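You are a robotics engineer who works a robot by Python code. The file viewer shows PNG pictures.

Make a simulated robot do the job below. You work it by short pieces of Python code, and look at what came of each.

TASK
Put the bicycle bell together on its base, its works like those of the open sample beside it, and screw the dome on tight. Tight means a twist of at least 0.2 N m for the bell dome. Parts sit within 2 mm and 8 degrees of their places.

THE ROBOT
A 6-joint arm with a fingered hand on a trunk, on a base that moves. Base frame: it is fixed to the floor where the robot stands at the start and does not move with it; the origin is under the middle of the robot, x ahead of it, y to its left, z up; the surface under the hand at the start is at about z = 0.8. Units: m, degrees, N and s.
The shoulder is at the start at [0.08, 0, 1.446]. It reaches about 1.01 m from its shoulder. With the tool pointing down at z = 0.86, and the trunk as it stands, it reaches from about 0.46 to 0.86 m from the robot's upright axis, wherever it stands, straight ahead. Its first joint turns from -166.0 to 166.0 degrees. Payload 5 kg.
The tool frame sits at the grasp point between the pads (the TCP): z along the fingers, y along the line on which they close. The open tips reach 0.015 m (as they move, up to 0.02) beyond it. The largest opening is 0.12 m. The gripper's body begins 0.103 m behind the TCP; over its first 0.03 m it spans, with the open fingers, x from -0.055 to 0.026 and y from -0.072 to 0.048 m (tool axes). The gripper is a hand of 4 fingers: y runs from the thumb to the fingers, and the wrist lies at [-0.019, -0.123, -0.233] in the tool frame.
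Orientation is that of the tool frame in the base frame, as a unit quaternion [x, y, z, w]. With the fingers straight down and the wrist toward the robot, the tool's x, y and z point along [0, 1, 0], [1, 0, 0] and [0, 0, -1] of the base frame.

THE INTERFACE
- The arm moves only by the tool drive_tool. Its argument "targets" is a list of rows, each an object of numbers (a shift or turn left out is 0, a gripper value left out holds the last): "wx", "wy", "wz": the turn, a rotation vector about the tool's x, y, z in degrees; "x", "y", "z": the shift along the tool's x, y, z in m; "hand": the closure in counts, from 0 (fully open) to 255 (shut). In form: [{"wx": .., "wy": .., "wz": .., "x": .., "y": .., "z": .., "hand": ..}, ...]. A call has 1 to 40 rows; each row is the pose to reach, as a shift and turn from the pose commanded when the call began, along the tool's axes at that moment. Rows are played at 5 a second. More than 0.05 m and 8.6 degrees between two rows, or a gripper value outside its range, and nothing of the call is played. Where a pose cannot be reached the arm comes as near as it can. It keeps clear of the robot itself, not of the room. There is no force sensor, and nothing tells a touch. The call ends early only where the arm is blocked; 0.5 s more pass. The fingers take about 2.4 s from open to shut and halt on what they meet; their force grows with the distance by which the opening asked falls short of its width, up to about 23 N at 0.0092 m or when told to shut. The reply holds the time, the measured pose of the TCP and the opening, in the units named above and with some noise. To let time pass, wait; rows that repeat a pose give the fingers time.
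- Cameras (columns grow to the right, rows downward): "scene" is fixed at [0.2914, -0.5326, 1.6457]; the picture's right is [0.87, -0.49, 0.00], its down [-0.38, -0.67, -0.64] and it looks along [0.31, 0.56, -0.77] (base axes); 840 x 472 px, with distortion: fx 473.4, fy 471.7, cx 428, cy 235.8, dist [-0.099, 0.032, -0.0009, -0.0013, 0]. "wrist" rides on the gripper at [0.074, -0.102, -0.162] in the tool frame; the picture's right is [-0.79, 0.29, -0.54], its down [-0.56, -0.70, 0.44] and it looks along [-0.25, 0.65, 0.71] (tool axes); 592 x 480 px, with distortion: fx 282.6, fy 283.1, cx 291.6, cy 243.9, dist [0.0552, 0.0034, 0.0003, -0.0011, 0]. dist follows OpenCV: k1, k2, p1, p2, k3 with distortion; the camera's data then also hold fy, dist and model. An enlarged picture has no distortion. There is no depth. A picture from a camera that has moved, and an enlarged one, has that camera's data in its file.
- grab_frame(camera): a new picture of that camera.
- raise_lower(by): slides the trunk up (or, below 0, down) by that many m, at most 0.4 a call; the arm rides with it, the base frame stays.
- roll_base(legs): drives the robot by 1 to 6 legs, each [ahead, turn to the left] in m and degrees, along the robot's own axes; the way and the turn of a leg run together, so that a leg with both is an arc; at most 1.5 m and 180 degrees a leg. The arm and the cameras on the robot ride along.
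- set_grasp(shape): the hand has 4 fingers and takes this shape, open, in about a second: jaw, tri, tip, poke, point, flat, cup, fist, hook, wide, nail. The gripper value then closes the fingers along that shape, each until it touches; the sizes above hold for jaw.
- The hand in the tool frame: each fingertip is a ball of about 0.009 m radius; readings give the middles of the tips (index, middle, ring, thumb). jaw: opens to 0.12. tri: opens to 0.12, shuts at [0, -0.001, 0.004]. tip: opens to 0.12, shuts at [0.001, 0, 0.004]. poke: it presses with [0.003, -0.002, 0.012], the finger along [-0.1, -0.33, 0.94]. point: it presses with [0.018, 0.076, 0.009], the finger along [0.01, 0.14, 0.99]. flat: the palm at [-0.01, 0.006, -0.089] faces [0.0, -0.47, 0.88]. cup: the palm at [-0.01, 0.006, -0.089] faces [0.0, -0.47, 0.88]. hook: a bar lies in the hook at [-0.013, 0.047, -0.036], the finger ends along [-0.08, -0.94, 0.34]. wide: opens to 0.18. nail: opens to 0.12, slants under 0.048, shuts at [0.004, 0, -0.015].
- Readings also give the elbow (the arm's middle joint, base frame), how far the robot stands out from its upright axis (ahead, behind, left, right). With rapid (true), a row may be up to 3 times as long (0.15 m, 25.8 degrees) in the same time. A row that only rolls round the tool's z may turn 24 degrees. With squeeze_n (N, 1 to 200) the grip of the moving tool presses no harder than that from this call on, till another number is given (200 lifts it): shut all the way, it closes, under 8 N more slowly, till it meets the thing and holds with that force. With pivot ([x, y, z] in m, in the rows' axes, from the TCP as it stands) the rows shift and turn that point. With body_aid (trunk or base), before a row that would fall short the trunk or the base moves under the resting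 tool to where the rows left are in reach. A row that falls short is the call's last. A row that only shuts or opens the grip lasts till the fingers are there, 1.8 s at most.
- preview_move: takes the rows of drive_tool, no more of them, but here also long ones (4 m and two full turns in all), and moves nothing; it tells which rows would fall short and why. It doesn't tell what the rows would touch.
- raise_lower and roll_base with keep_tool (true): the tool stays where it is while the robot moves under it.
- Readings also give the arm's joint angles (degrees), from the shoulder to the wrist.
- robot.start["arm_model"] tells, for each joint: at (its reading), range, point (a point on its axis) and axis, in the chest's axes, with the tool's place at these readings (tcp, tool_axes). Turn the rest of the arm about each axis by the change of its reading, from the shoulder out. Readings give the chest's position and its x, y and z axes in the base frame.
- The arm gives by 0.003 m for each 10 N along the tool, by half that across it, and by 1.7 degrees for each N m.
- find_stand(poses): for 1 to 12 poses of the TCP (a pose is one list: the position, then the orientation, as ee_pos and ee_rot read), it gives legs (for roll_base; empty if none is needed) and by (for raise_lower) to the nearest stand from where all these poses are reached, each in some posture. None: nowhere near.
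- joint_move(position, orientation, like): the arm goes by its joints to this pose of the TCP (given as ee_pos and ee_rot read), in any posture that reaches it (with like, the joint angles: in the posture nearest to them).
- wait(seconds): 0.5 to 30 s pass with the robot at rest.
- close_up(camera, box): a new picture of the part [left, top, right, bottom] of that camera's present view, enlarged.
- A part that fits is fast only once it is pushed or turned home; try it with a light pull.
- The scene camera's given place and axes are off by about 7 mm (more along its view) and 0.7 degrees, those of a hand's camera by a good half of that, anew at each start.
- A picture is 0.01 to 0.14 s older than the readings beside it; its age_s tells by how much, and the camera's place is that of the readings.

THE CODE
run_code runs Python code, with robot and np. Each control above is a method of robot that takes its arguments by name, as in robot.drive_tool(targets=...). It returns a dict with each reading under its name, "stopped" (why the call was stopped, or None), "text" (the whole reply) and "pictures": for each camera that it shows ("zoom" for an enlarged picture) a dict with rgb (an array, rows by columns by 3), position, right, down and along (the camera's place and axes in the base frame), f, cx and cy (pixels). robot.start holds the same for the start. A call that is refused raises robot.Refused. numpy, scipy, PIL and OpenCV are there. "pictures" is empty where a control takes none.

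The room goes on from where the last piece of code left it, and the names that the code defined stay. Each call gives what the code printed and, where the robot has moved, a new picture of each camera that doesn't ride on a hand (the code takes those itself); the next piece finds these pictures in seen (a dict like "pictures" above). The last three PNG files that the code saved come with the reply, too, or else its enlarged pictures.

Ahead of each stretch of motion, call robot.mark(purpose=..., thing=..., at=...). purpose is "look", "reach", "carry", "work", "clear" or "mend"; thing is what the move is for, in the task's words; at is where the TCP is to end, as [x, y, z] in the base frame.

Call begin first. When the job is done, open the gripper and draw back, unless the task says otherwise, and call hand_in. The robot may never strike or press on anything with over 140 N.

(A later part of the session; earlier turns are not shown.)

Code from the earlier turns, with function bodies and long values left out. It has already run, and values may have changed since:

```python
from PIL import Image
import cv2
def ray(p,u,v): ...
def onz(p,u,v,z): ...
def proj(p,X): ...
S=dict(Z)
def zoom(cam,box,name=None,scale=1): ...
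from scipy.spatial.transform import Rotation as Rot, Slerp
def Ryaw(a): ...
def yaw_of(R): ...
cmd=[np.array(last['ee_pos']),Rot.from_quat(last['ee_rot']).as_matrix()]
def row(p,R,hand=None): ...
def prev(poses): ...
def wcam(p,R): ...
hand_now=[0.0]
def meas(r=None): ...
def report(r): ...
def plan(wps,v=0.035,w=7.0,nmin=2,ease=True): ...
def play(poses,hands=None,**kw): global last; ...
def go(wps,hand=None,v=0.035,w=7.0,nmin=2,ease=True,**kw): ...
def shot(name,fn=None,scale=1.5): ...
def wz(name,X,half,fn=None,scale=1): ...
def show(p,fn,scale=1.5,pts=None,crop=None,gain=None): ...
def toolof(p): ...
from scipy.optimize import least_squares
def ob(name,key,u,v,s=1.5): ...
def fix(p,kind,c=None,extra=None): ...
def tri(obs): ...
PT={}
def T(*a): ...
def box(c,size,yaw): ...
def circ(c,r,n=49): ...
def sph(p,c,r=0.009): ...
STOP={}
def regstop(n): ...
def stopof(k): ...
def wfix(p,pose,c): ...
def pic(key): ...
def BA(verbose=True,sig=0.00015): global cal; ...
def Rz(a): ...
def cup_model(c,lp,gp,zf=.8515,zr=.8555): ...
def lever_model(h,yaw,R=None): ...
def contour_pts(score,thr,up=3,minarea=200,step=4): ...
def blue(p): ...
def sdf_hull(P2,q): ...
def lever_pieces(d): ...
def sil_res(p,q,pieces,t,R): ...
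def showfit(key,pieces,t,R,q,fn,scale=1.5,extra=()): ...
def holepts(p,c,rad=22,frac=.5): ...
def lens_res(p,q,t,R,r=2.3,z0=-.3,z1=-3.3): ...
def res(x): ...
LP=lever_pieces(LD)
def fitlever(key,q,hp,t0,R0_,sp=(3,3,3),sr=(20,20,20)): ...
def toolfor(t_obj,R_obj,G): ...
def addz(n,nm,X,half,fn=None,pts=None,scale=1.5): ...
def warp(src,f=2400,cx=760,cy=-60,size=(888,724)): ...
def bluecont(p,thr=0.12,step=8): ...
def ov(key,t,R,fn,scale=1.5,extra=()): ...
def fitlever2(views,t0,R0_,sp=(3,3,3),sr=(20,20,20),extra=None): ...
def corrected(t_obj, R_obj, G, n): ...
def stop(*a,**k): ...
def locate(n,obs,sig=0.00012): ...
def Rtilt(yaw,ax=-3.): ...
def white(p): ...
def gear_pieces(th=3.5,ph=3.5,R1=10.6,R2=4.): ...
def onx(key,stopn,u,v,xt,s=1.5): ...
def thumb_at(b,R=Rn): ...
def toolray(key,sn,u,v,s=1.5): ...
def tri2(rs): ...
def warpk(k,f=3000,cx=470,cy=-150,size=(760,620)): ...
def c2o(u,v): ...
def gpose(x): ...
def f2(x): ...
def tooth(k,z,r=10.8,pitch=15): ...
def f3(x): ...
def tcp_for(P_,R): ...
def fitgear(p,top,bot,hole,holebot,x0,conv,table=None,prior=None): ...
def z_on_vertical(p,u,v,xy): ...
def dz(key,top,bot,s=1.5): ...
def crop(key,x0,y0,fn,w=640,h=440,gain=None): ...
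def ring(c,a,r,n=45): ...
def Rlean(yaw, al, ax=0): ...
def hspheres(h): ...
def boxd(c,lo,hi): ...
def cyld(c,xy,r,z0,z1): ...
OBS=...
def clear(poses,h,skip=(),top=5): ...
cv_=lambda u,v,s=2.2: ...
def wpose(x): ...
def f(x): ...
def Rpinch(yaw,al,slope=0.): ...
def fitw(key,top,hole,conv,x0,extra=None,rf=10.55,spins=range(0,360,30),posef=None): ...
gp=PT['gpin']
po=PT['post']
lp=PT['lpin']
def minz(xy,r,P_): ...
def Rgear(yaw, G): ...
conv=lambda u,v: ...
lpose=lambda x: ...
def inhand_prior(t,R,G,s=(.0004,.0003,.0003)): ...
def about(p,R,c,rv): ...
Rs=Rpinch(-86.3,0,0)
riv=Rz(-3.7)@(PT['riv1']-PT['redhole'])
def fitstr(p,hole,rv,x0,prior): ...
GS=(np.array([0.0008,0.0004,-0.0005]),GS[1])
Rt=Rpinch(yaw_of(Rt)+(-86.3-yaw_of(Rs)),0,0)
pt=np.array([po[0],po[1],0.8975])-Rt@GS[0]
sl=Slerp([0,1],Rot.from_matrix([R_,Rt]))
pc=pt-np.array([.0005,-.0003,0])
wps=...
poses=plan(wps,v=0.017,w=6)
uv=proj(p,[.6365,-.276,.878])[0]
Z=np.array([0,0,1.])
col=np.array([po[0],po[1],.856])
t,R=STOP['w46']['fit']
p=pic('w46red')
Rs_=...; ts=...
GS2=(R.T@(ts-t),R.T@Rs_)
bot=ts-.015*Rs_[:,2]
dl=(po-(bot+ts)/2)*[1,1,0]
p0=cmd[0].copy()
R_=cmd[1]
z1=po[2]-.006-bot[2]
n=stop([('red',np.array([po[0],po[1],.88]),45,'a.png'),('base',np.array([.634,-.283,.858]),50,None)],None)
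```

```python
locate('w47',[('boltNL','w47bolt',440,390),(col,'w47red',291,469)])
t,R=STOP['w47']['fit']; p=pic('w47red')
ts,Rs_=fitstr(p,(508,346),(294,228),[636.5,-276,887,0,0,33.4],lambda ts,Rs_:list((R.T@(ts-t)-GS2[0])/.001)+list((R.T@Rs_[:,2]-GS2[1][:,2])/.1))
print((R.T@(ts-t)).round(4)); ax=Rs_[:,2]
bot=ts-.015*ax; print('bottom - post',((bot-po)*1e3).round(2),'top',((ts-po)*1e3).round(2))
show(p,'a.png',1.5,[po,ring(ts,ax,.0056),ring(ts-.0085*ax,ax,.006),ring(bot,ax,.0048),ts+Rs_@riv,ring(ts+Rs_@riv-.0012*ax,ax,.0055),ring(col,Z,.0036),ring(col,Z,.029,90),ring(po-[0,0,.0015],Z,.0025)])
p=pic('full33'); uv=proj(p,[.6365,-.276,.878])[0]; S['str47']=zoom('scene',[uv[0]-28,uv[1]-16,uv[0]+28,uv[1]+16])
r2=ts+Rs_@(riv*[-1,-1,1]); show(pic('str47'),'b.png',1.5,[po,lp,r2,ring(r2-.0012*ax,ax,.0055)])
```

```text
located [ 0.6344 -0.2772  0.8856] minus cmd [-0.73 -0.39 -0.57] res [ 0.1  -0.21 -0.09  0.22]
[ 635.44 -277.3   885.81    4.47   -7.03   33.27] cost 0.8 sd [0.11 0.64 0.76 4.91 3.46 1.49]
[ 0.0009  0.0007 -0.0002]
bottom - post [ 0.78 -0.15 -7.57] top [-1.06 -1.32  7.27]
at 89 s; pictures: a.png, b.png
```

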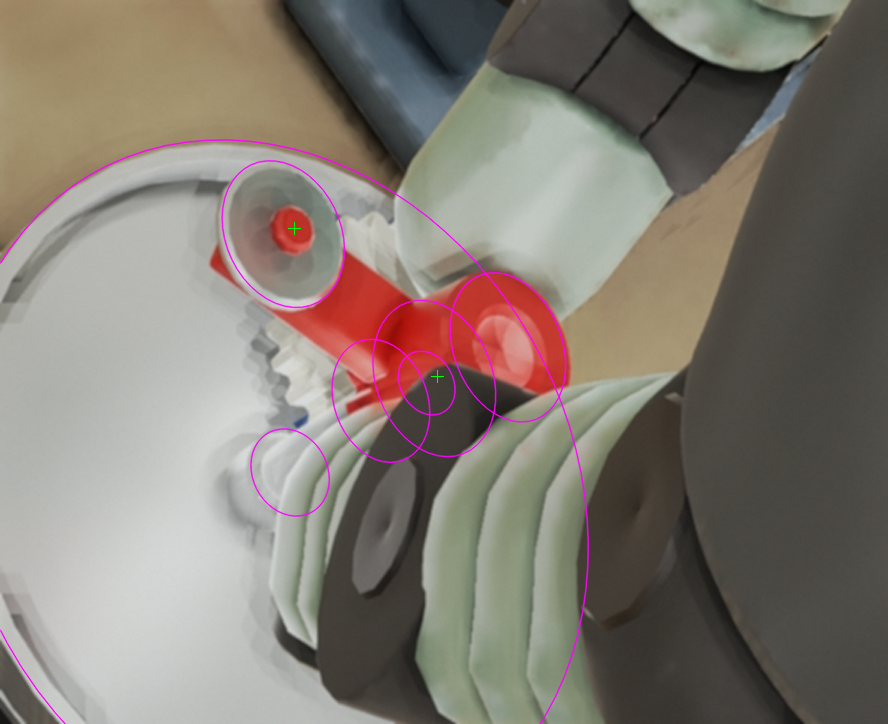

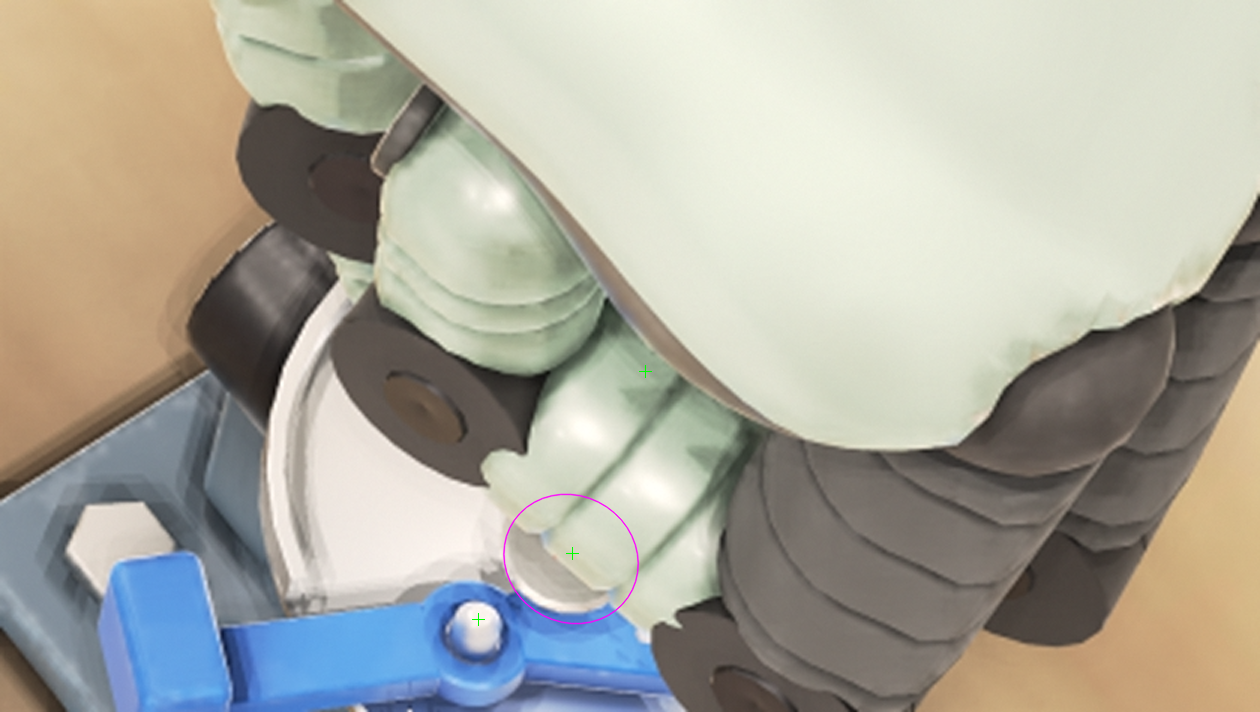

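```python
p0=cmd[0].copy(); R_=cmd[1]; dl=np.array([.0011,.0009,0]); z1=0.8774-t[2]
robot.mark(purpose='carry',thing='striker',at=(p0+dl+[0,0,z1]).round(4).tolist())
pl=p0+dl+[0,0,z1]
play([(p0+dl+[0,0,z1*f],R_) for f in(.2,.6,1)]+[(pl,R_),(pl,R_)],[234,234,234,234,208])
n=stop([('red',np.array([po[0],po[1],.872]),45,'a.png')],None)
addz(n,'bolt',PT['boltNL'],30,'b.png')
```

```text
t 90.8 stopped None pos [ 0.6348 -0.2761  0.8771] yaw -58.8 err mm [-1.4 -0.2 -0.9] rot err [ 0.04 -0.16  0.22] open 0.0224
w48 [ 0.6354 -0.2767  0.8771] yaw -58.80 minus cmd [-0.7 -0.8 -0.8] [ 0.05 -0.07  0.21] tips [[0.0013, 0.0209, 0.0043], [0.0, -0.0213, 0.0042]]
at 91 s; pictures: scene, a.png, b.png
```

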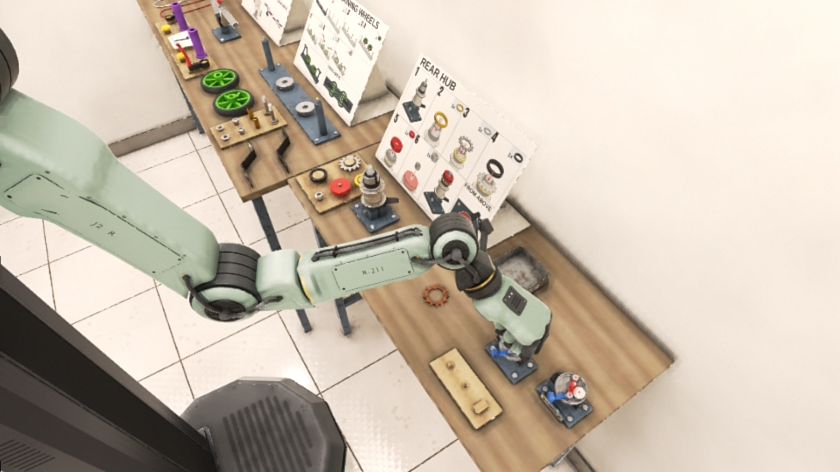

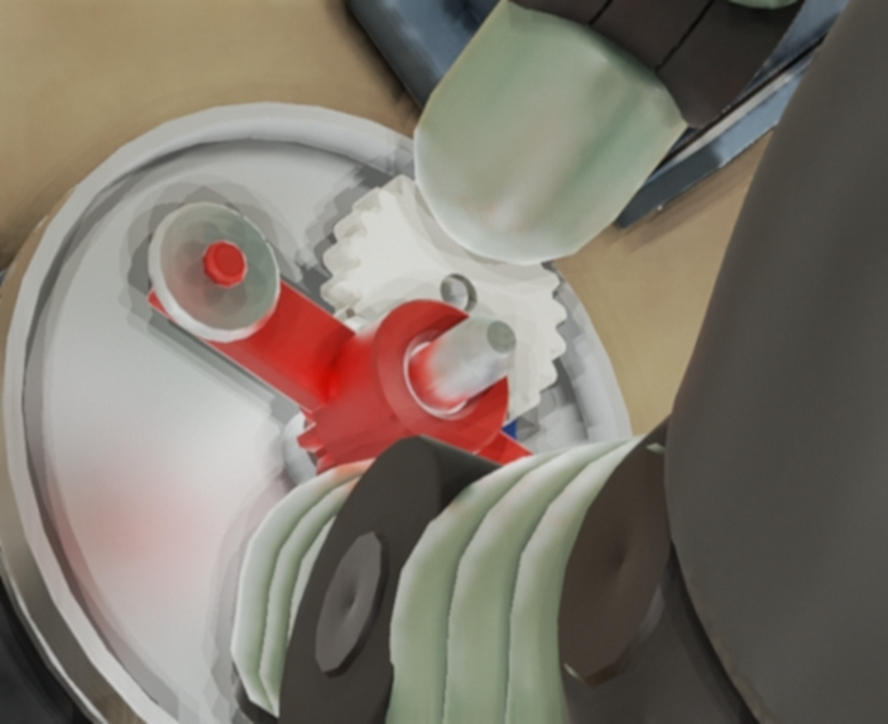

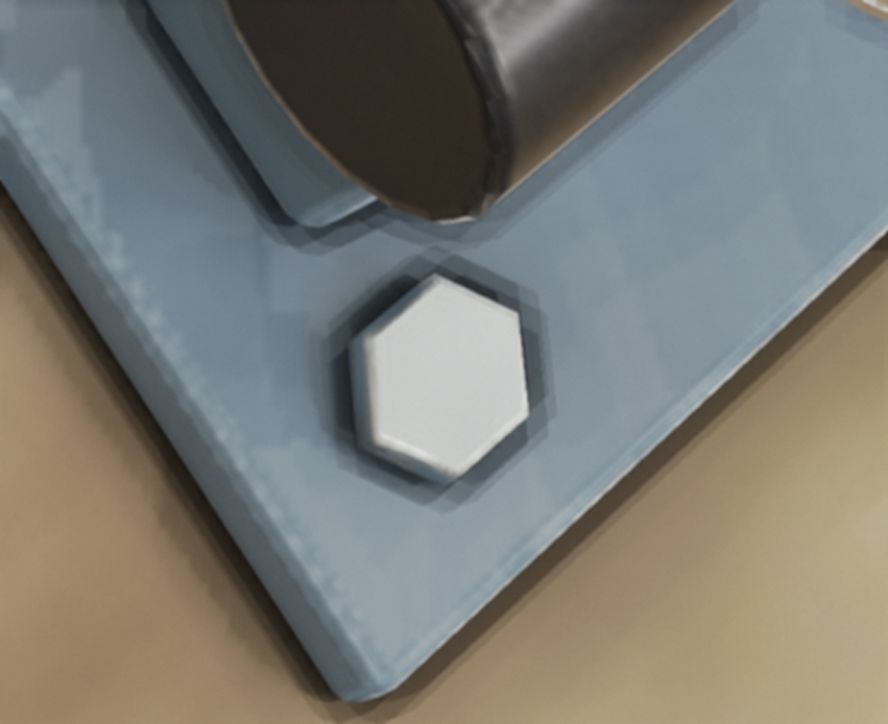

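```python
locate('w48',[('boltNL','w48bolt',448,374),('post','w48red',502,338),('gpin','w48red',460,291)])
p=pic('w48red')
ts,Rs_=fitstr(p,(442,378),(227,260),[636.5,-276,871,0,0,33.4],lambda ts,Rs_:list((ts[:2]-po[:2])/.0003)+list(Rs_[:2,2]/.03))
print('rivet',ts+Rs_@riv,'sample',PT['sriv1'])
p=pic('full33'); uv=proj(p,[.592,.045,.812])[0]; S['dome48']=zoom('scene',[uv[0]-42,uv[1]-24,uv[0]+42,uv[1]+24],'a.png',1.5)
show(pic('w1dome'),'b.png',1.5); show(pic('w1'),'c.png',1.5); print(list(S.keys()))
```

```text
located [ 0.6356 -0.2767  0.8772] minus cmd [-0.56 -0.79 -0.81] res [ 0.07  0.06 -0.05  0.02 -0.03 -0.09]
[ 636.39 -276.02  870.23    0.08   -0.15   27.66] cost 0.2 sd [0.08 0.29 0.41 1.71 1.69 1.31]
rivet [ 0.6524 -0.2677  0.8665] sample [ 0.6893 -0.3841  0.8667]
['a', 'b', 'c', 'lev', 'red', 'samp', 'dome', 'gear', 'base', 'h1', 'spr', 'h2', 'h3', 'h6', 'h6b', 'h7', 'h8', 'h10', 'h13', 'd13', 'd13b', 'h14', 'h15', 'h16', 'h21', 'h25', 'h26', 'full33', 'wheel', 'wheel2', 'wheel3', 'wheel4', 'bell44', 'str46', 'str47', 'dome48']
at 91 s; pictures: a.png, b.png, c.png
```

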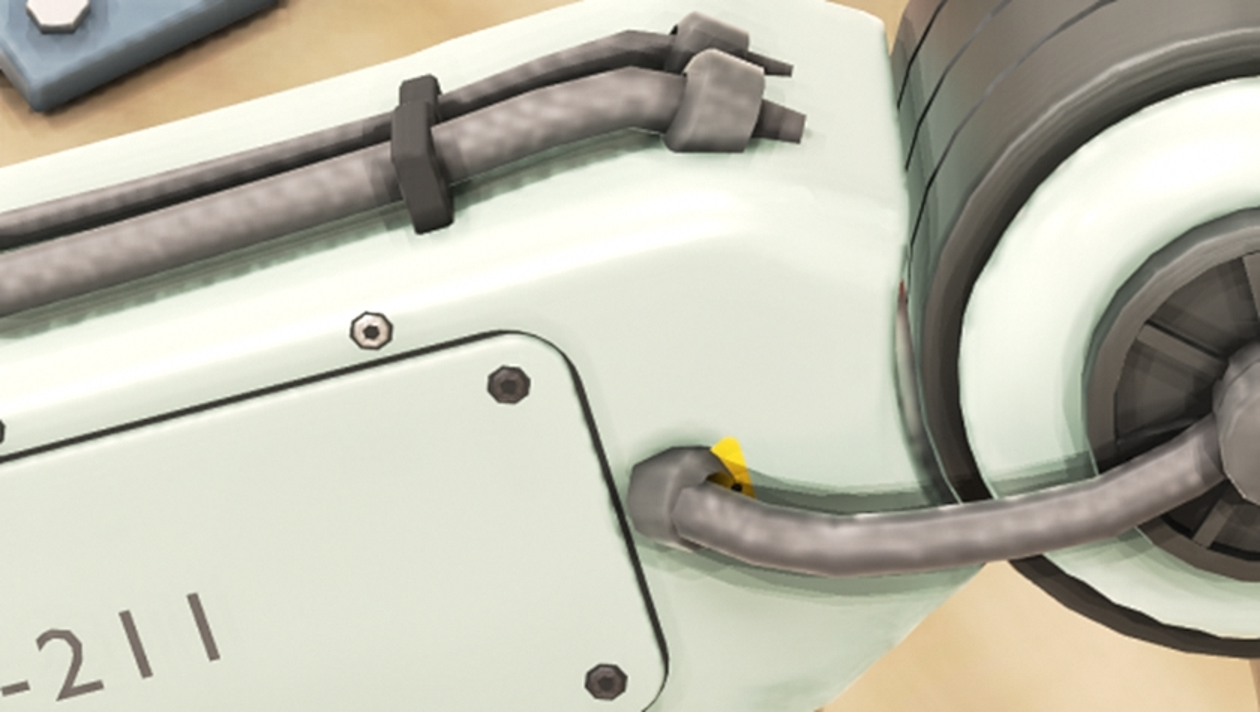

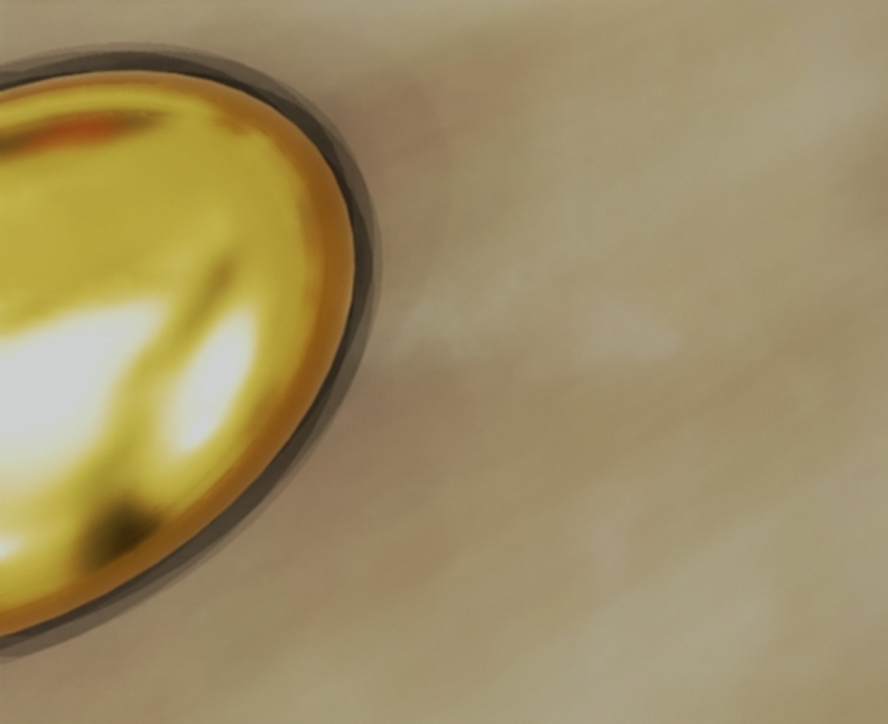

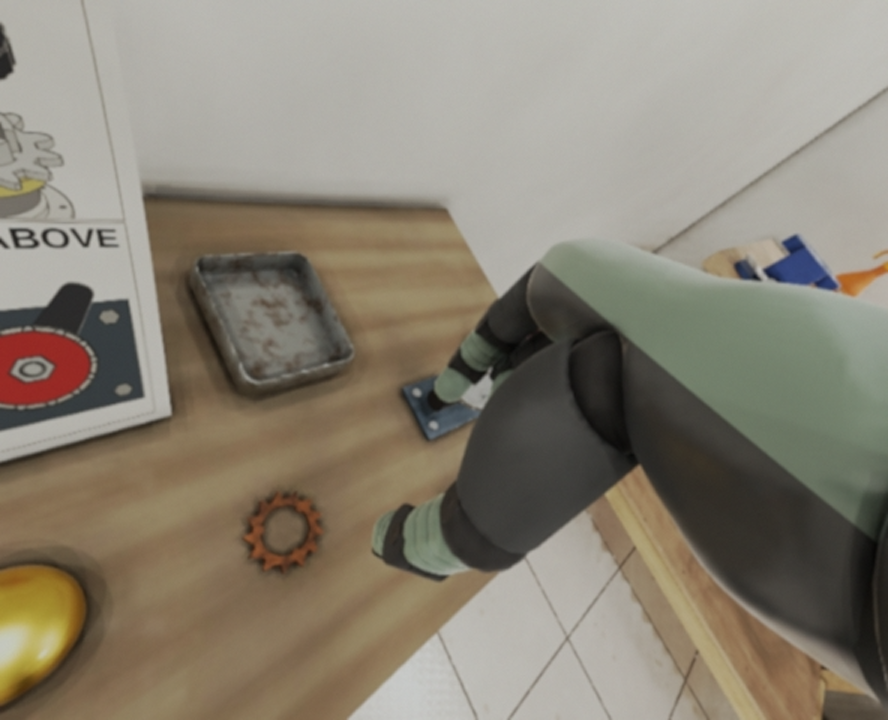

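```python
show(pic('dome'),'a.png',1.5); show(pic('full33'),'b.png',3); Image.open('b.png').crop((900,400,1750,1000)).resize((1275,900),Image.BICUBIC).save('b.png')
print(robot.start['arm_model'])
```

```text
{'at': [-22.18, 34.94, 0.0, 104.09, -13.5, -103.74, 14.8], 'range': [[-164.0, 164.0], [-66.0, 124.0], [0.0, 0.0], [2.0, 147.0], [-164.0, 164.0], [-115.0, 115.0], [-172.0, 172.0]], 'point': [[0.0798, -0.0001, 0.1051], [0.0799, -0.0001, 0.0001], [0.1446, 0.0263, -0.1], [0.3252, 0.0999, -0.3115], [0.4183, 0.1379, -0.2547], [0.5586, 0.1951, -0.0802], [0.6007, 0.1951, -0.1361]], 'axis': [[0.0001, 0.0001, -1.0], [0.3775, -0.926, 0.0], [0.0, 0.0, 0.0], [0.3775, -0.926, 0.0], [0.6072, 0.2475, 0.755], [0.2038, -0.967, 0.1531], [0.6017, 0.0004, -0.7987]], 'slides': [False, False, False, False, False, False, False], 'tcp': [0.6815, 0.2146, -0.3132], 'tool_axes': [[0.0001, 1.0, 0.0007], [1.0, -0.0001, -0.0001], [-0.0001, 0.0007, -1.0]]}
at 91 s; pictures: a.png, b.png
```

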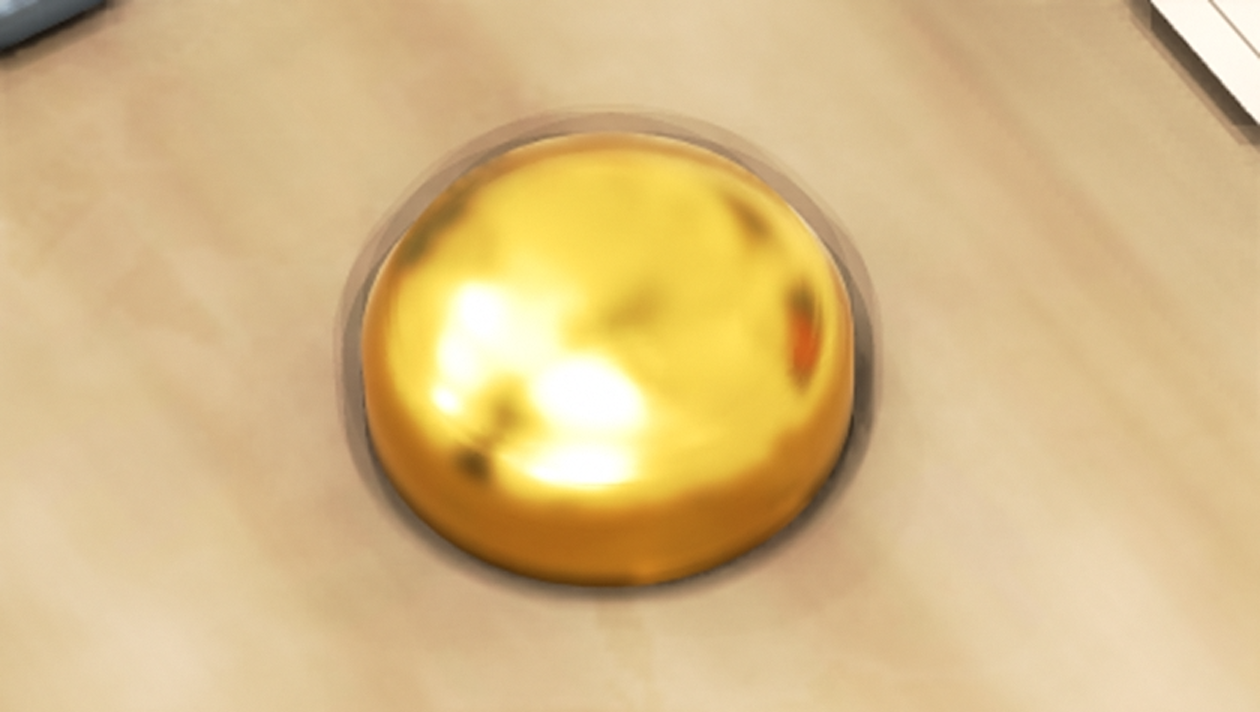

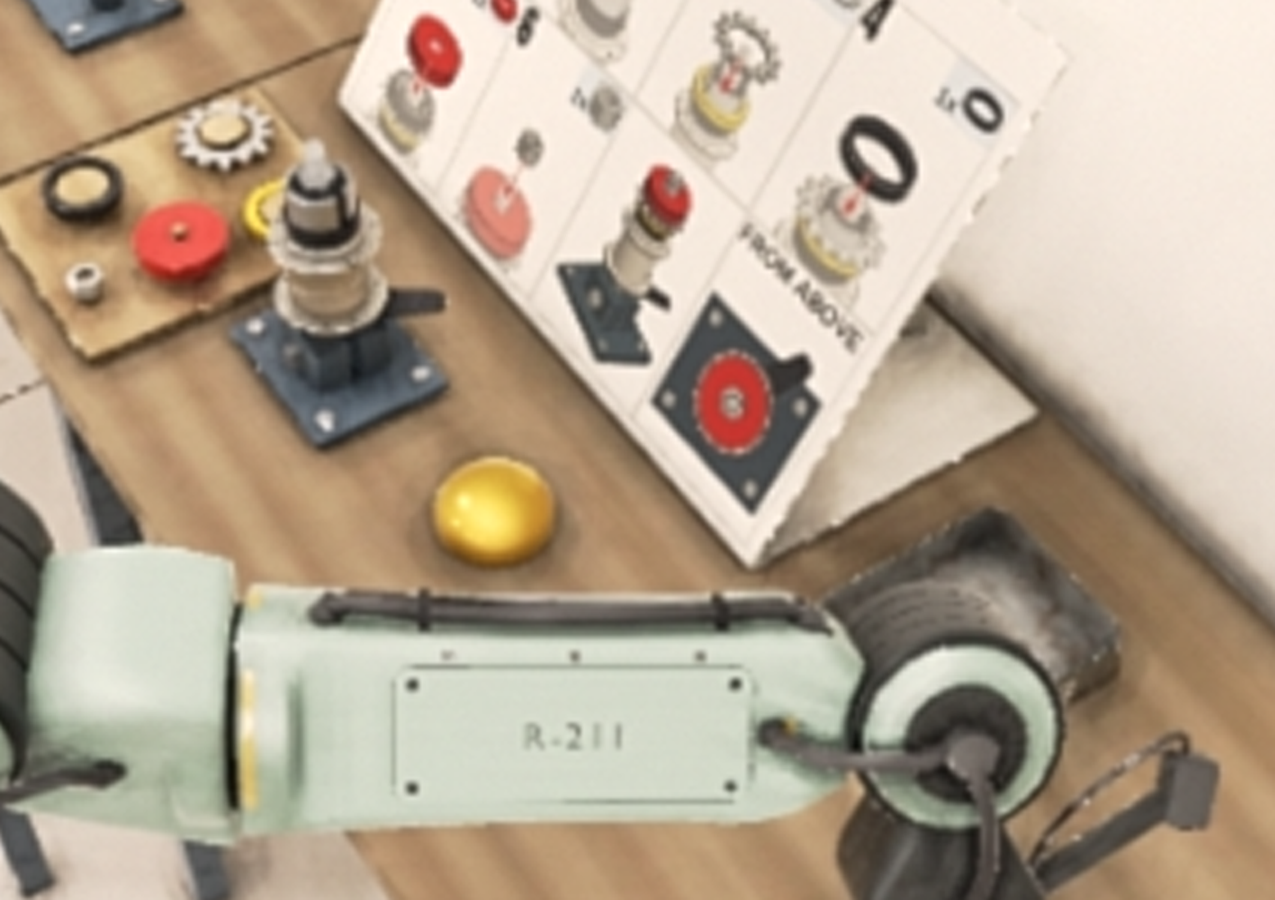

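```python
def goldcont(key,thr=0.5,step=12):
    im=np.asarray(pic(key)['rgb']).astype(float); im=cv2.GaussianBlur(im,(0,0),.7)
    sc=(im[...,0]-im[...,2])/(im[...,0]+1)
    q=contour_pts(np.pad(sc,0),thr,step=step); hull=cv2.convexHull(q.astype(np.float32))[:,0]
    dd=np.array([cv2.pointPolygonTest(hull,(float(a),float(b)),True) for a,b in q]); h,w=sc.shape
    return q[(dd<1.0)&(q[:,0]>3)&(q[:,0]<w-4)&(q[:,1]>3)&(q[:,1]<h-4)]
qs=goldcont('dome',.47); qw=goldcont('w1dome',.55)
def dome_pts(R,h1,H,e=2.):
    o=[circ((0,0,0),R*1e-3,49)]
    for th in np.linspace(0,np.pi/2*.98,12): o.append(circ((0,0,(h1+(H-h1)*np.sin(th)**(2/e))*1e-3),R*1e-3*np.cos(th)**(2/e),49))
    return np.vstack(o)
def f(x):
    P_=[dome_pts(*x[2:5])]; t=np.array([x[0],x[1],800+x[5]])*1e-3
    return np.concatenate([sil_res(pic('dome'),qs,P_,t,np.eye(3)),sil_res(pic('w1dome'),qw,P_,t+x[6:9]*1e-3,np.eye(3)),[x[5]/3],x[6:9]/3])
s=least_squares(f,[590,45,30,10,24,0.01,.01,.01,.01],loss='soft_l1',f_scale=.2); x=s.x; print(x.round(2),np.std(s.fun).round(3),len(qs),len(qw))
DM=x.copy(); t=np.array([x[0],x[1],800+x[5]])*1e-3
for k,fn,tt in(('dome','a.png',t),('w1dome','b.png',t+x[6:9]*1e-3)):
    show(pic(k),fn,1.5,[tt+dome_pts(*x[2:5])[i*49:(i+1)*49] for i in(0,1,4,7,10)])
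p=pic('full33'); cvb=lambda u,v:((900+u/1.5)/3-.5,(400+v/1.5)/3-.5)
for nm,uv,z in(('poster near corner',(752,565),.8),('poster far corner',(342,108),.8),('hubplate',(320,445),.8),('hubplate2',(447,388),.8),('hubplate3',(232,335),.8)): print(nm,onz(p,*cvb(*uv),z).round(3))
for z in(.9,.93,.96): print('hub top',onz(p,*cvb(316,145),z).round(3))
for z in(.98,1.0,1.03): print('poster top',onz(p,*cvb(1072,55),z).round(3))
```

```text
[594.17  58.93  30.22   6.8   29.61  -0.11  -0.1    0.02  -0.46] 0.219 224 151
poster near corner [ 0.693 -0.027  0.8  ]
poster far corner [0.663 0.386 0.8  ]
hubplate [0.538 0.149 0.8  ]
hubplate2 [0.614 0.153 0.8  ]
hubplate3 [0.529 0.245 0.8  ]
hub top [0.595 0.258 0.9  ]
hub top [0.583 0.226 0.93 ]
hub top [0.571 0.194 0.96 ]
poster top [0.919 0.054 0.98 ]
poster top [0.9   0.037 1.   ]
poster top [0.872 0.01  1.03 ]
at 91 s; pictures: a.png, b.png
```

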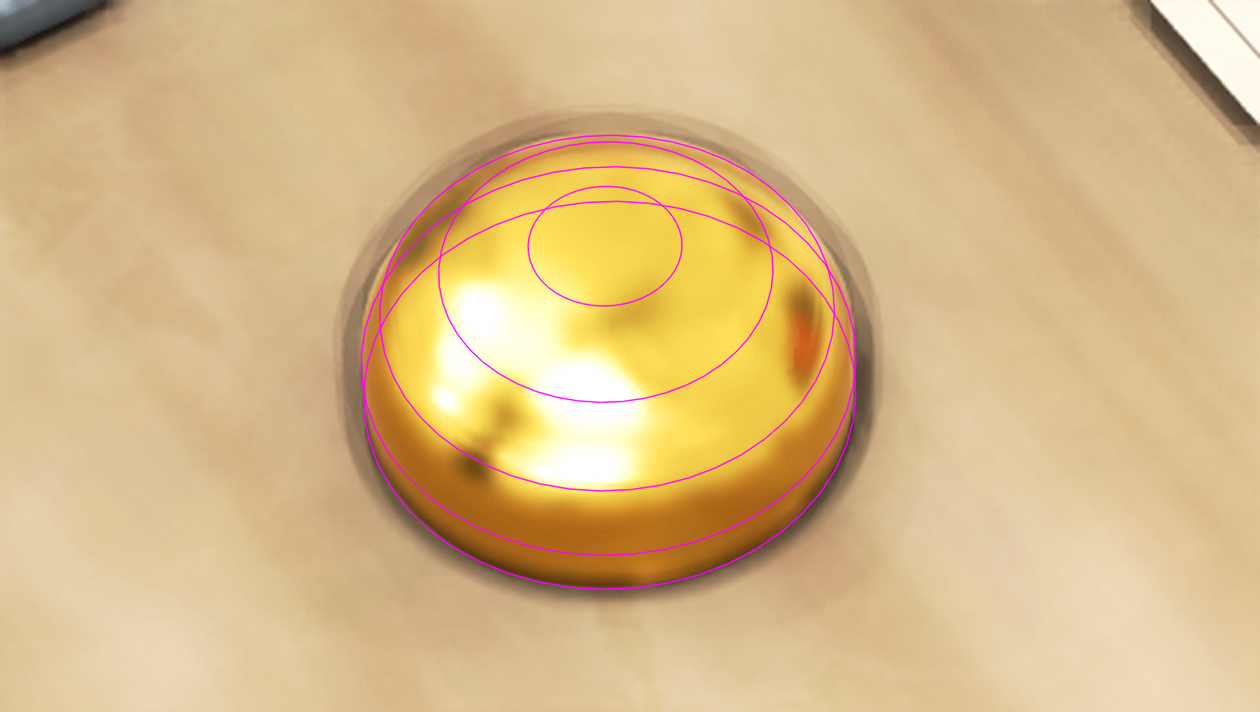

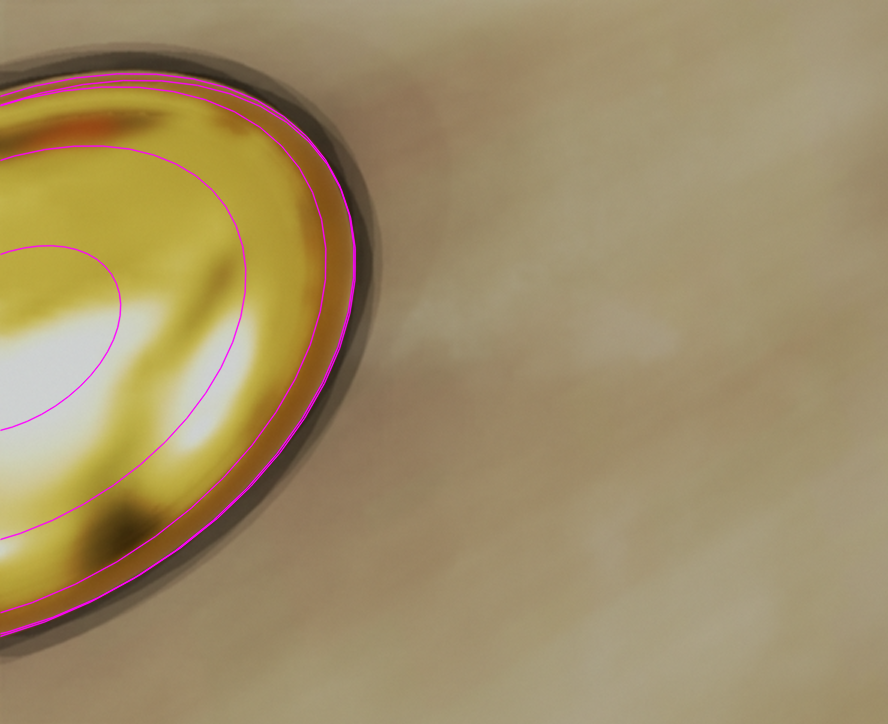

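```python
from scipy.ndimage import map_coordinates
def edgepts(key,P_,w=7,n=160):
    p=pic(key); im=cv2.GaussianBlur(np.asarray(p['rgb']).astype(np.float32),(0,0),.6); sc=im[...,0]-0.6*im[...,2]
    hull=cv2.convexHull(proj(p,P_).astype(np.float32))[:,0].astype(float); hull=np.vstack([hull,hull[:1]]); c=hull.mean(0)
    L=np.concatenate([[0],np.cumsum(np.linalg.norm(np.diff(hull,axis=0),axis=1))]); o=[]
    for s_ in np.linspace(0,L[-1],n,endpoint=False):
        q=np.array([np.interp(s_,L,hull[:,k]) for k in(0,1)]); q2=np.array([np.interp((s_+6)%L[-1],L,hull[:,k])-np.interp((s_-6)%L[-1],L,hull[:,k]) for k in(0,1)])
        nn=np.array([q2[1],-q2[0]])/np.linalg.norm(q2); nn*=np.sign(nn@(q-c))
        if not(w+1<q[0]<im.shape[1]-w-2 and w+1<q[1]<im.shape[0]-w-2): continue
        ss=np.arange(-w,w,.2); v=map_coordinates(sc,(q[1]+ss*nn[1],q[0]+ss*nn[0]),order=3); g=-np.gradient(v); i=g.argmax()
        if g[i]>1.2: o.append(q+ss[i]*nn)
    return np.array(o)
t=np.array([DM[0],DM[1],800])*1e-3
qs=edgepts('dome',t+dome_pts(*DM[2:5]),5); qw=edgepts('w1dome',t+dome_pts(*DM[2:5]),6)
for e in(1.6,2,2.5,3,4):
    def f(x):
        P_=[dome_pts(*x[2:5],e)]; t=np.array([x[0],x[1],800+x[5]])*1e-3
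        return np.concatenate([sil_res(pic('dome'),qs,P_,t,np.eye(3)),sil_res(pic('w1dome'),qw,P_,t+x[6:9]*1e-3,np.eye(3)),[x[5]/3],x[6:9]/3])
    s=least_squares(f,DM,loss='soft_l1',f_scale=.1); x=s.x
    rr=lambda h:x[2]*(1-(max(h-x[3],0)/(x[4]-x[3]))**e)**(1/e)
    print(e,x.round(2),'cost %.3f'%s.cost,[round(rr(h),2) for h in(8,10,12,14,16,18,20)])
im=cv2.resize(np.asarray(pic('dome')['rgb']).astype('uint8'),None,fx=2,fy=2,interpolation=cv2.INTER_CUBIC)
for q in qs: cv2.circle(im,tuple(((q+.5)*2).astype(int).tolist()),1,(255,0,255),-1)
Image.fromarray(im[130:830,420:1220]).save('a.png')
```

```text
1.6 [594.15  58.79  29.98   9.64  33.01   0.46  -0.2   -0.01   1.65] cost 0.889 [np.float64(29.98), np.float64(29.95), np.float64(29.49), np.float64(28.68), np.float64(27.58), np.float64(26.21), np.float64(24.58)]
2 [594.15  58.78  29.99   8.23  28.28   0.49  -0.2   -0.01   2.31] cost 1.160 [np.float64(29.99), np.float64(29.87), np.float64(29.45), np.float64(28.72), np.float64(27.64), np.float64(26.19), np.float64(24.27)]
2.5 [594.17  58.79  30.02   6.08  25.46   0.52  -0.2   -0.01   2.54] cost 1.387 [np.float64(29.99), np.float64(29.8), np.float64(29.39), np.float64(28.7), np.float64(27.63), np.float64(26.08), np.float64(23.86)]
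3 [594.17  58.8   30.03   4.64  23.46   0.53  -0.2   -0.01   2.59] cost 1.460 [np.float64(29.97), np.float64(29.8), np.float64(29.42), np.float64(28.75), np.float64(27.65), np.float64(25.91), np.float64(23.12)]
4 [594.16  58.78  30.02   2.17  21.18   0.54  -0.21  -0.01   2.75] cost 1.563 [np.float64(29.96), np.float64(29.8), np.float64(29.47), np.float64(28.83), np.float64(27.65), np.float64(25.48), np.float64(20.69)]
at 91 s; pictures: a.png
```

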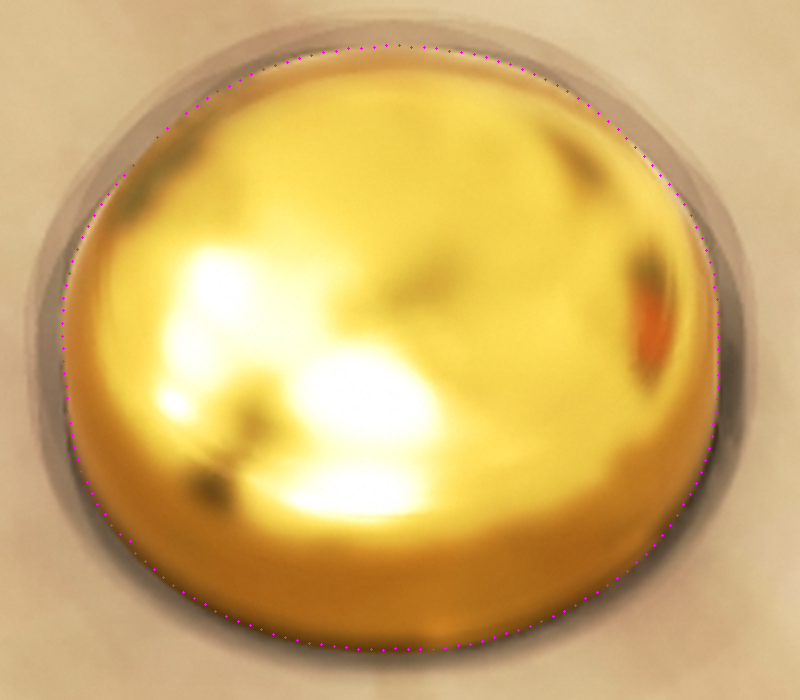

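```python
OBS['hub']=lambda c:cyld(c,[.5715,.199],.03,.8,.96)
def _poster(c):
    nrm=np.array([-.82,-.06,.57]); dpl=(c-[.693,-.027,.8])@nrm; return np.hypot(max(dpl,0),max(0,-.03-c[1]))
OBS['poster']=_poster; OBS.pop('striker',None)
dome=np.array([.5942,.0588,.8]); Rd=Ryaw(10); pd=dome+[0,0,.062]
p0=cmd[0].copy(); R_=cmd[1]; sl=Slerp([0,1],Rot.from_matrix([R_,Rd]))
wps=[(p0+[0,0,.018],R_),(p0+[-.003,.025,.038],sl(.1).as_matrix()),(np.array([.61,-.10,.92]),sl(.75).as_matrix()),(np.array([.597,.025,.895]),Rd),(pd,Rd)]
poses=plan(wps,v=0.03,w=7.5); clear(poses,.025,top=4)
hub_only={k:v for k,v in OBS.items() if k in('hub','poster')}; sv=dict(OBS); OBS.clear(); OBS.update(hub_only); clear(poses+[(dome+[0,0,.016],Rd)],.07,top=4); OBS.update(sv)
r=robot.preview_move(targets=[row(*q) for q in poses]); print(r['text'].split('\n')[0])
if r['text'].startswith('every'):
    robot.mark(purpose='reach',thing='dome',at=(dome+[0,0,.016]).round(4).tolist())
    play(poses,[208,208]+list(np.linspace(190,40,len(poses)-2).round()))
    last=robot.set_grasp(shape='tri'); hand_now[0]=0; print(last['text'])
    n=stop([('dome',dome+[0,0,.012],70,'a.png')],'b.png')
    p=pic('full33'); uv=proj(p,[.63,-.28,.857])[0]; S['bell49']=zoom('scene',[uv[0]-32,uv[1]-18,uv[0]+32,uv[1]+18],'c.png',1.5)
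```

```text
[(('tb', 'post'), np.float64(14.7), 0), (('ib', 'post'), np.float64(15.8), 0), (('tb', 'cup'), np.float64(23.2), 0), (('ib', 'cup'), np.float64(24.5), 0)] of 17
[(('idip', 'poster'), np.float64(15.3), 17), (('ib', 'poster'), np.float64(15.5), 17), (('ipip', 'poster'), np.float64(40.6), 17), (('mpip', 'poster'), np.float64(61.7), 17)] of 18
every row is in reach
t 94.7 stopped None pos [0.5953 0.0596 0.8619] yaw 10.1 err mm [ 1.1  0.8 -0.1] rot err [ 0.09 -0.07  0.14] open 0.093
clock: 95.7
ee_pos: [0.5954, 0.0593, 0.8622]
ee_rot: [0.642, 0.767, 0.002, -0.001]
opening: 0.1111
shape: tri
fingertips: [[0.0111, 0.0657, 0.0058], [-0.0102, 0.062, 0.0064], [-0.0327, -0.0096, -0.0655], [0.0007, -0.069, 0.0021]]
joint angles: [-2.6, 3.0, 0.0, 102.6, 5.0, -68.7, -7.7]
elbow: [0.1393, 0.0006, 1.0411]
trunk travel left (down, up): [-0.725, 0.115]
robot x, y, heading: [0.0006, -0.0, -0.2]
stands out: [0.687, 0.296, 0.338, 0.338]
chest position: [0.0008, 0.0002, 1.4457]
chest axes: [[1.0, 0.0, -0.0001], [0.0, 1.0, 0.0], [0.0001, 0.0, 1.0]]
w49 [0.5961 0.0595 0.8624] yaw 10.20 minus cmd [1.9 0.7 0.4] [ 0.22 -0.13  0.2 ] tips [[0.0111, 0.0657, 0.0058], [0.0007, -0.069, 0.0021]]
at 98 s; pictures: scene, b.png, a.png, c.png
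```

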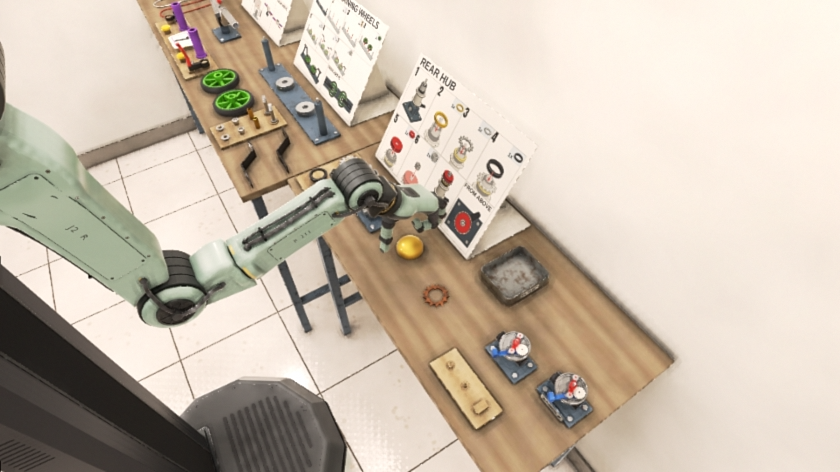

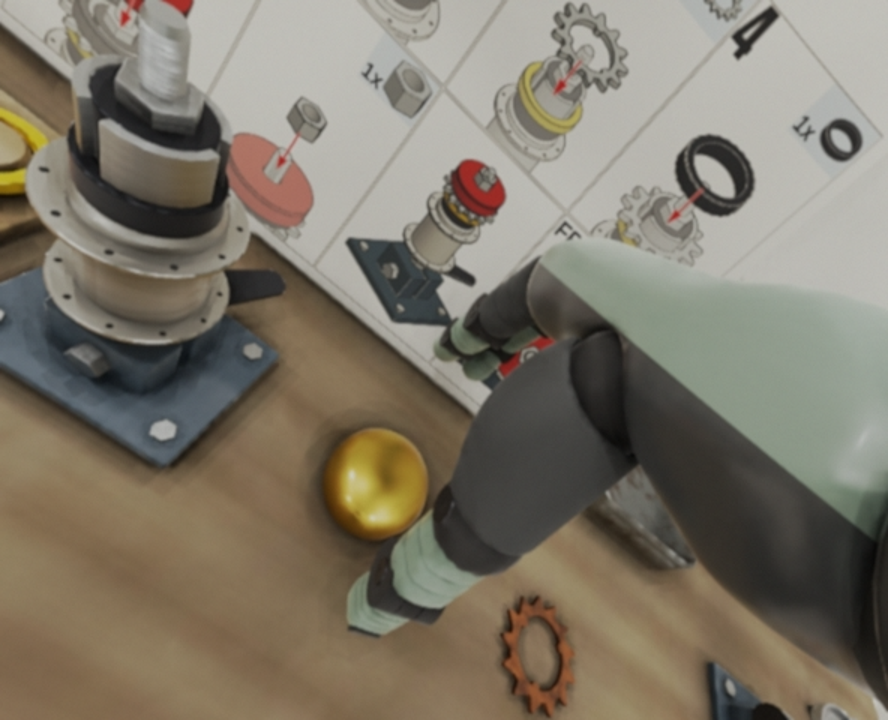

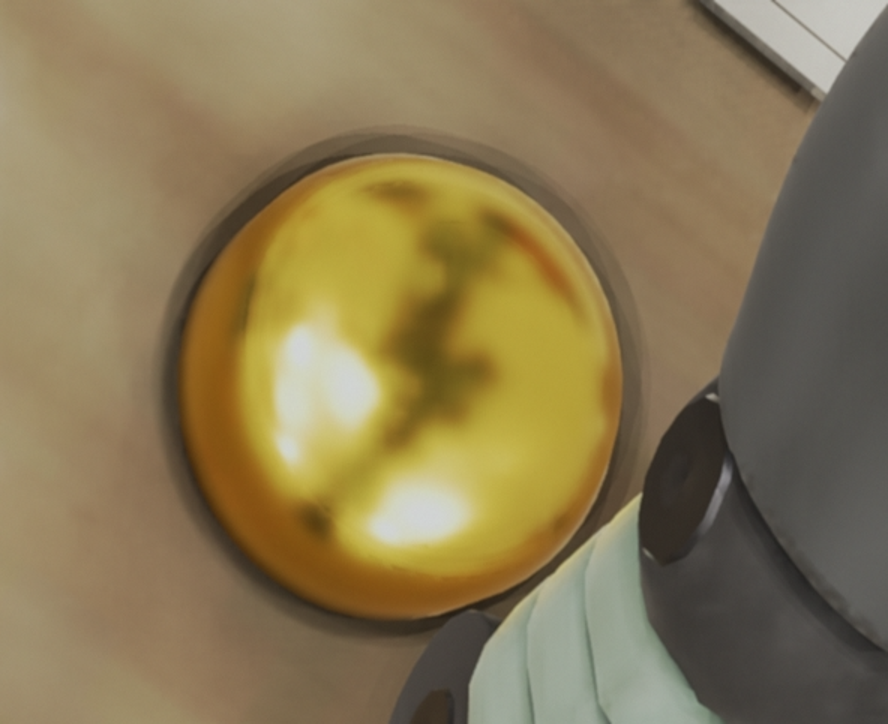

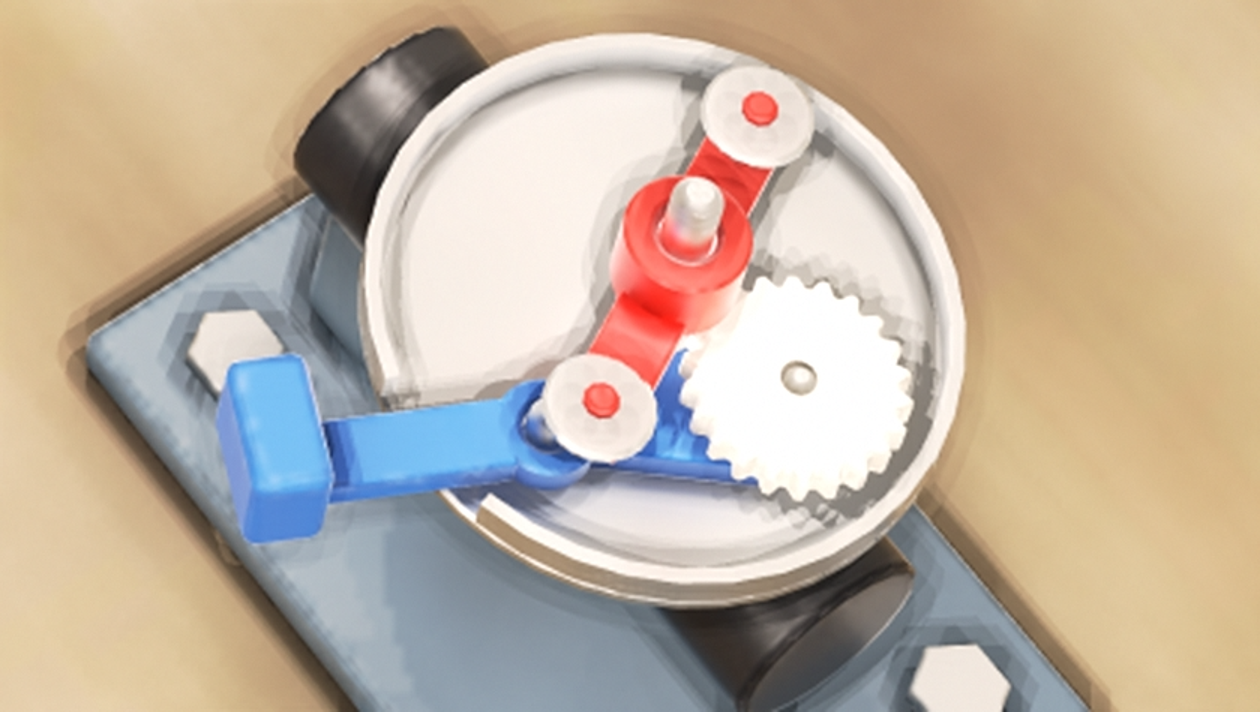

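```python
p=pic('full33'); off=PT['spost']-PT['post']; uv=proj(p,np.array([.63,-.28,.857])+off)[0]; S['samp49']=zoom('scene',[uv[0]-32,uv[1]-18,uv[0]+32,uv[1]+18])
def levlines(o,yaw):
    R=Rz(yaw); c=np.array([lp[0],lp[1],.8558])+o
    return [c+np.array([[-.002,-.0031,.0007],[-.0238,-.0031,.0007],[-.0238,.0031,.0007],[-.002,.0031,.0007]])@R.T,c+np.array([[.003,-.0029,.0004],[.0192,-.0069,.0004],[.0204,0,.0004],[.0192,.0069,.0004],[.003,.0029,.0004]])@R.T,ring(gp+o+[0,0,.0003],Z,.0106),ring(po+o-[0,0,.0082],Z,.0058),c+LP[3][LP[3][:,2]>.009]@R.T]
show(pic('samp49'),'a.png',1.5,levlines(off,-22.3)); show(pic('bell49'),'b.png',1.5,levlines(0*off,-22.3))
DP=dome_pts(30,9.6,31,1.7)
def fitdome(key,t0,mask=None,tilt=False,zs=.5,w=8,fn=None,R0_=np.eye(3)):
    t=np.array(t0,float); R=R0_
    for it in range(2):
        q=edgepts(key,t+DP@R.T,w if it==0 else 4)
        if mask: q=q[mask(q[:,0]*1.5,q[:,1]*1.5)]
        p=pic(key)
        def f(x): 
            Rr=Rot.from_rotvec([x[3],x[4],0],degrees=True).as_matrix()@R0_
            return np.concatenate([sil_res(p,q,[DP],t0+x[:3]*1e-3,Rr)/.15,[x[2]/zs*3],x[3:5]/(2. if tilt else .01)])
        s=least_squares(f,np.zeros(5)+1e-3,loss='cauchy'); t=t0+s.x[:3]*1e-3; R=Rot.from_rotvec([s.x[3],s.x[4],0],degrees=True).as_matrix()@R0_
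    print(key,t.round(4),'tilt',s.x[3:].round(2),'n',len(q),'mad %.2f'%(np.median(abs(s.fun))*.15),'sd',np.sqrt(np.diag(np.linalg.inv(s.jac.T@s.jac))).round(2))
    if fn: show(p,fn,1.5,[t+DP[i*49:(i+1)*49]@R.T for i in(0,1,5)]+[np.ravel(onz(p,*a_,t[2])) for a_ in q[::3]])
    return t,R
td,_=fitdome('w49dome',dome,fn='c.png',w=10,zs=.1)
t,R=STOP['w49']['fit']; print('dome in tool',(R.T@(td-t)).round(4))
```

```text
w49dome [0.5933 0.0605 0.7999] tilt [0. 0.] n 160 mad 0.05 sd [0.06 0.03 0.11 0.01 0.01]
dome in tool [ 0.0013 -0.0028  0.0625]
at 100 s; pictures: a.png, b.png, c.png
```

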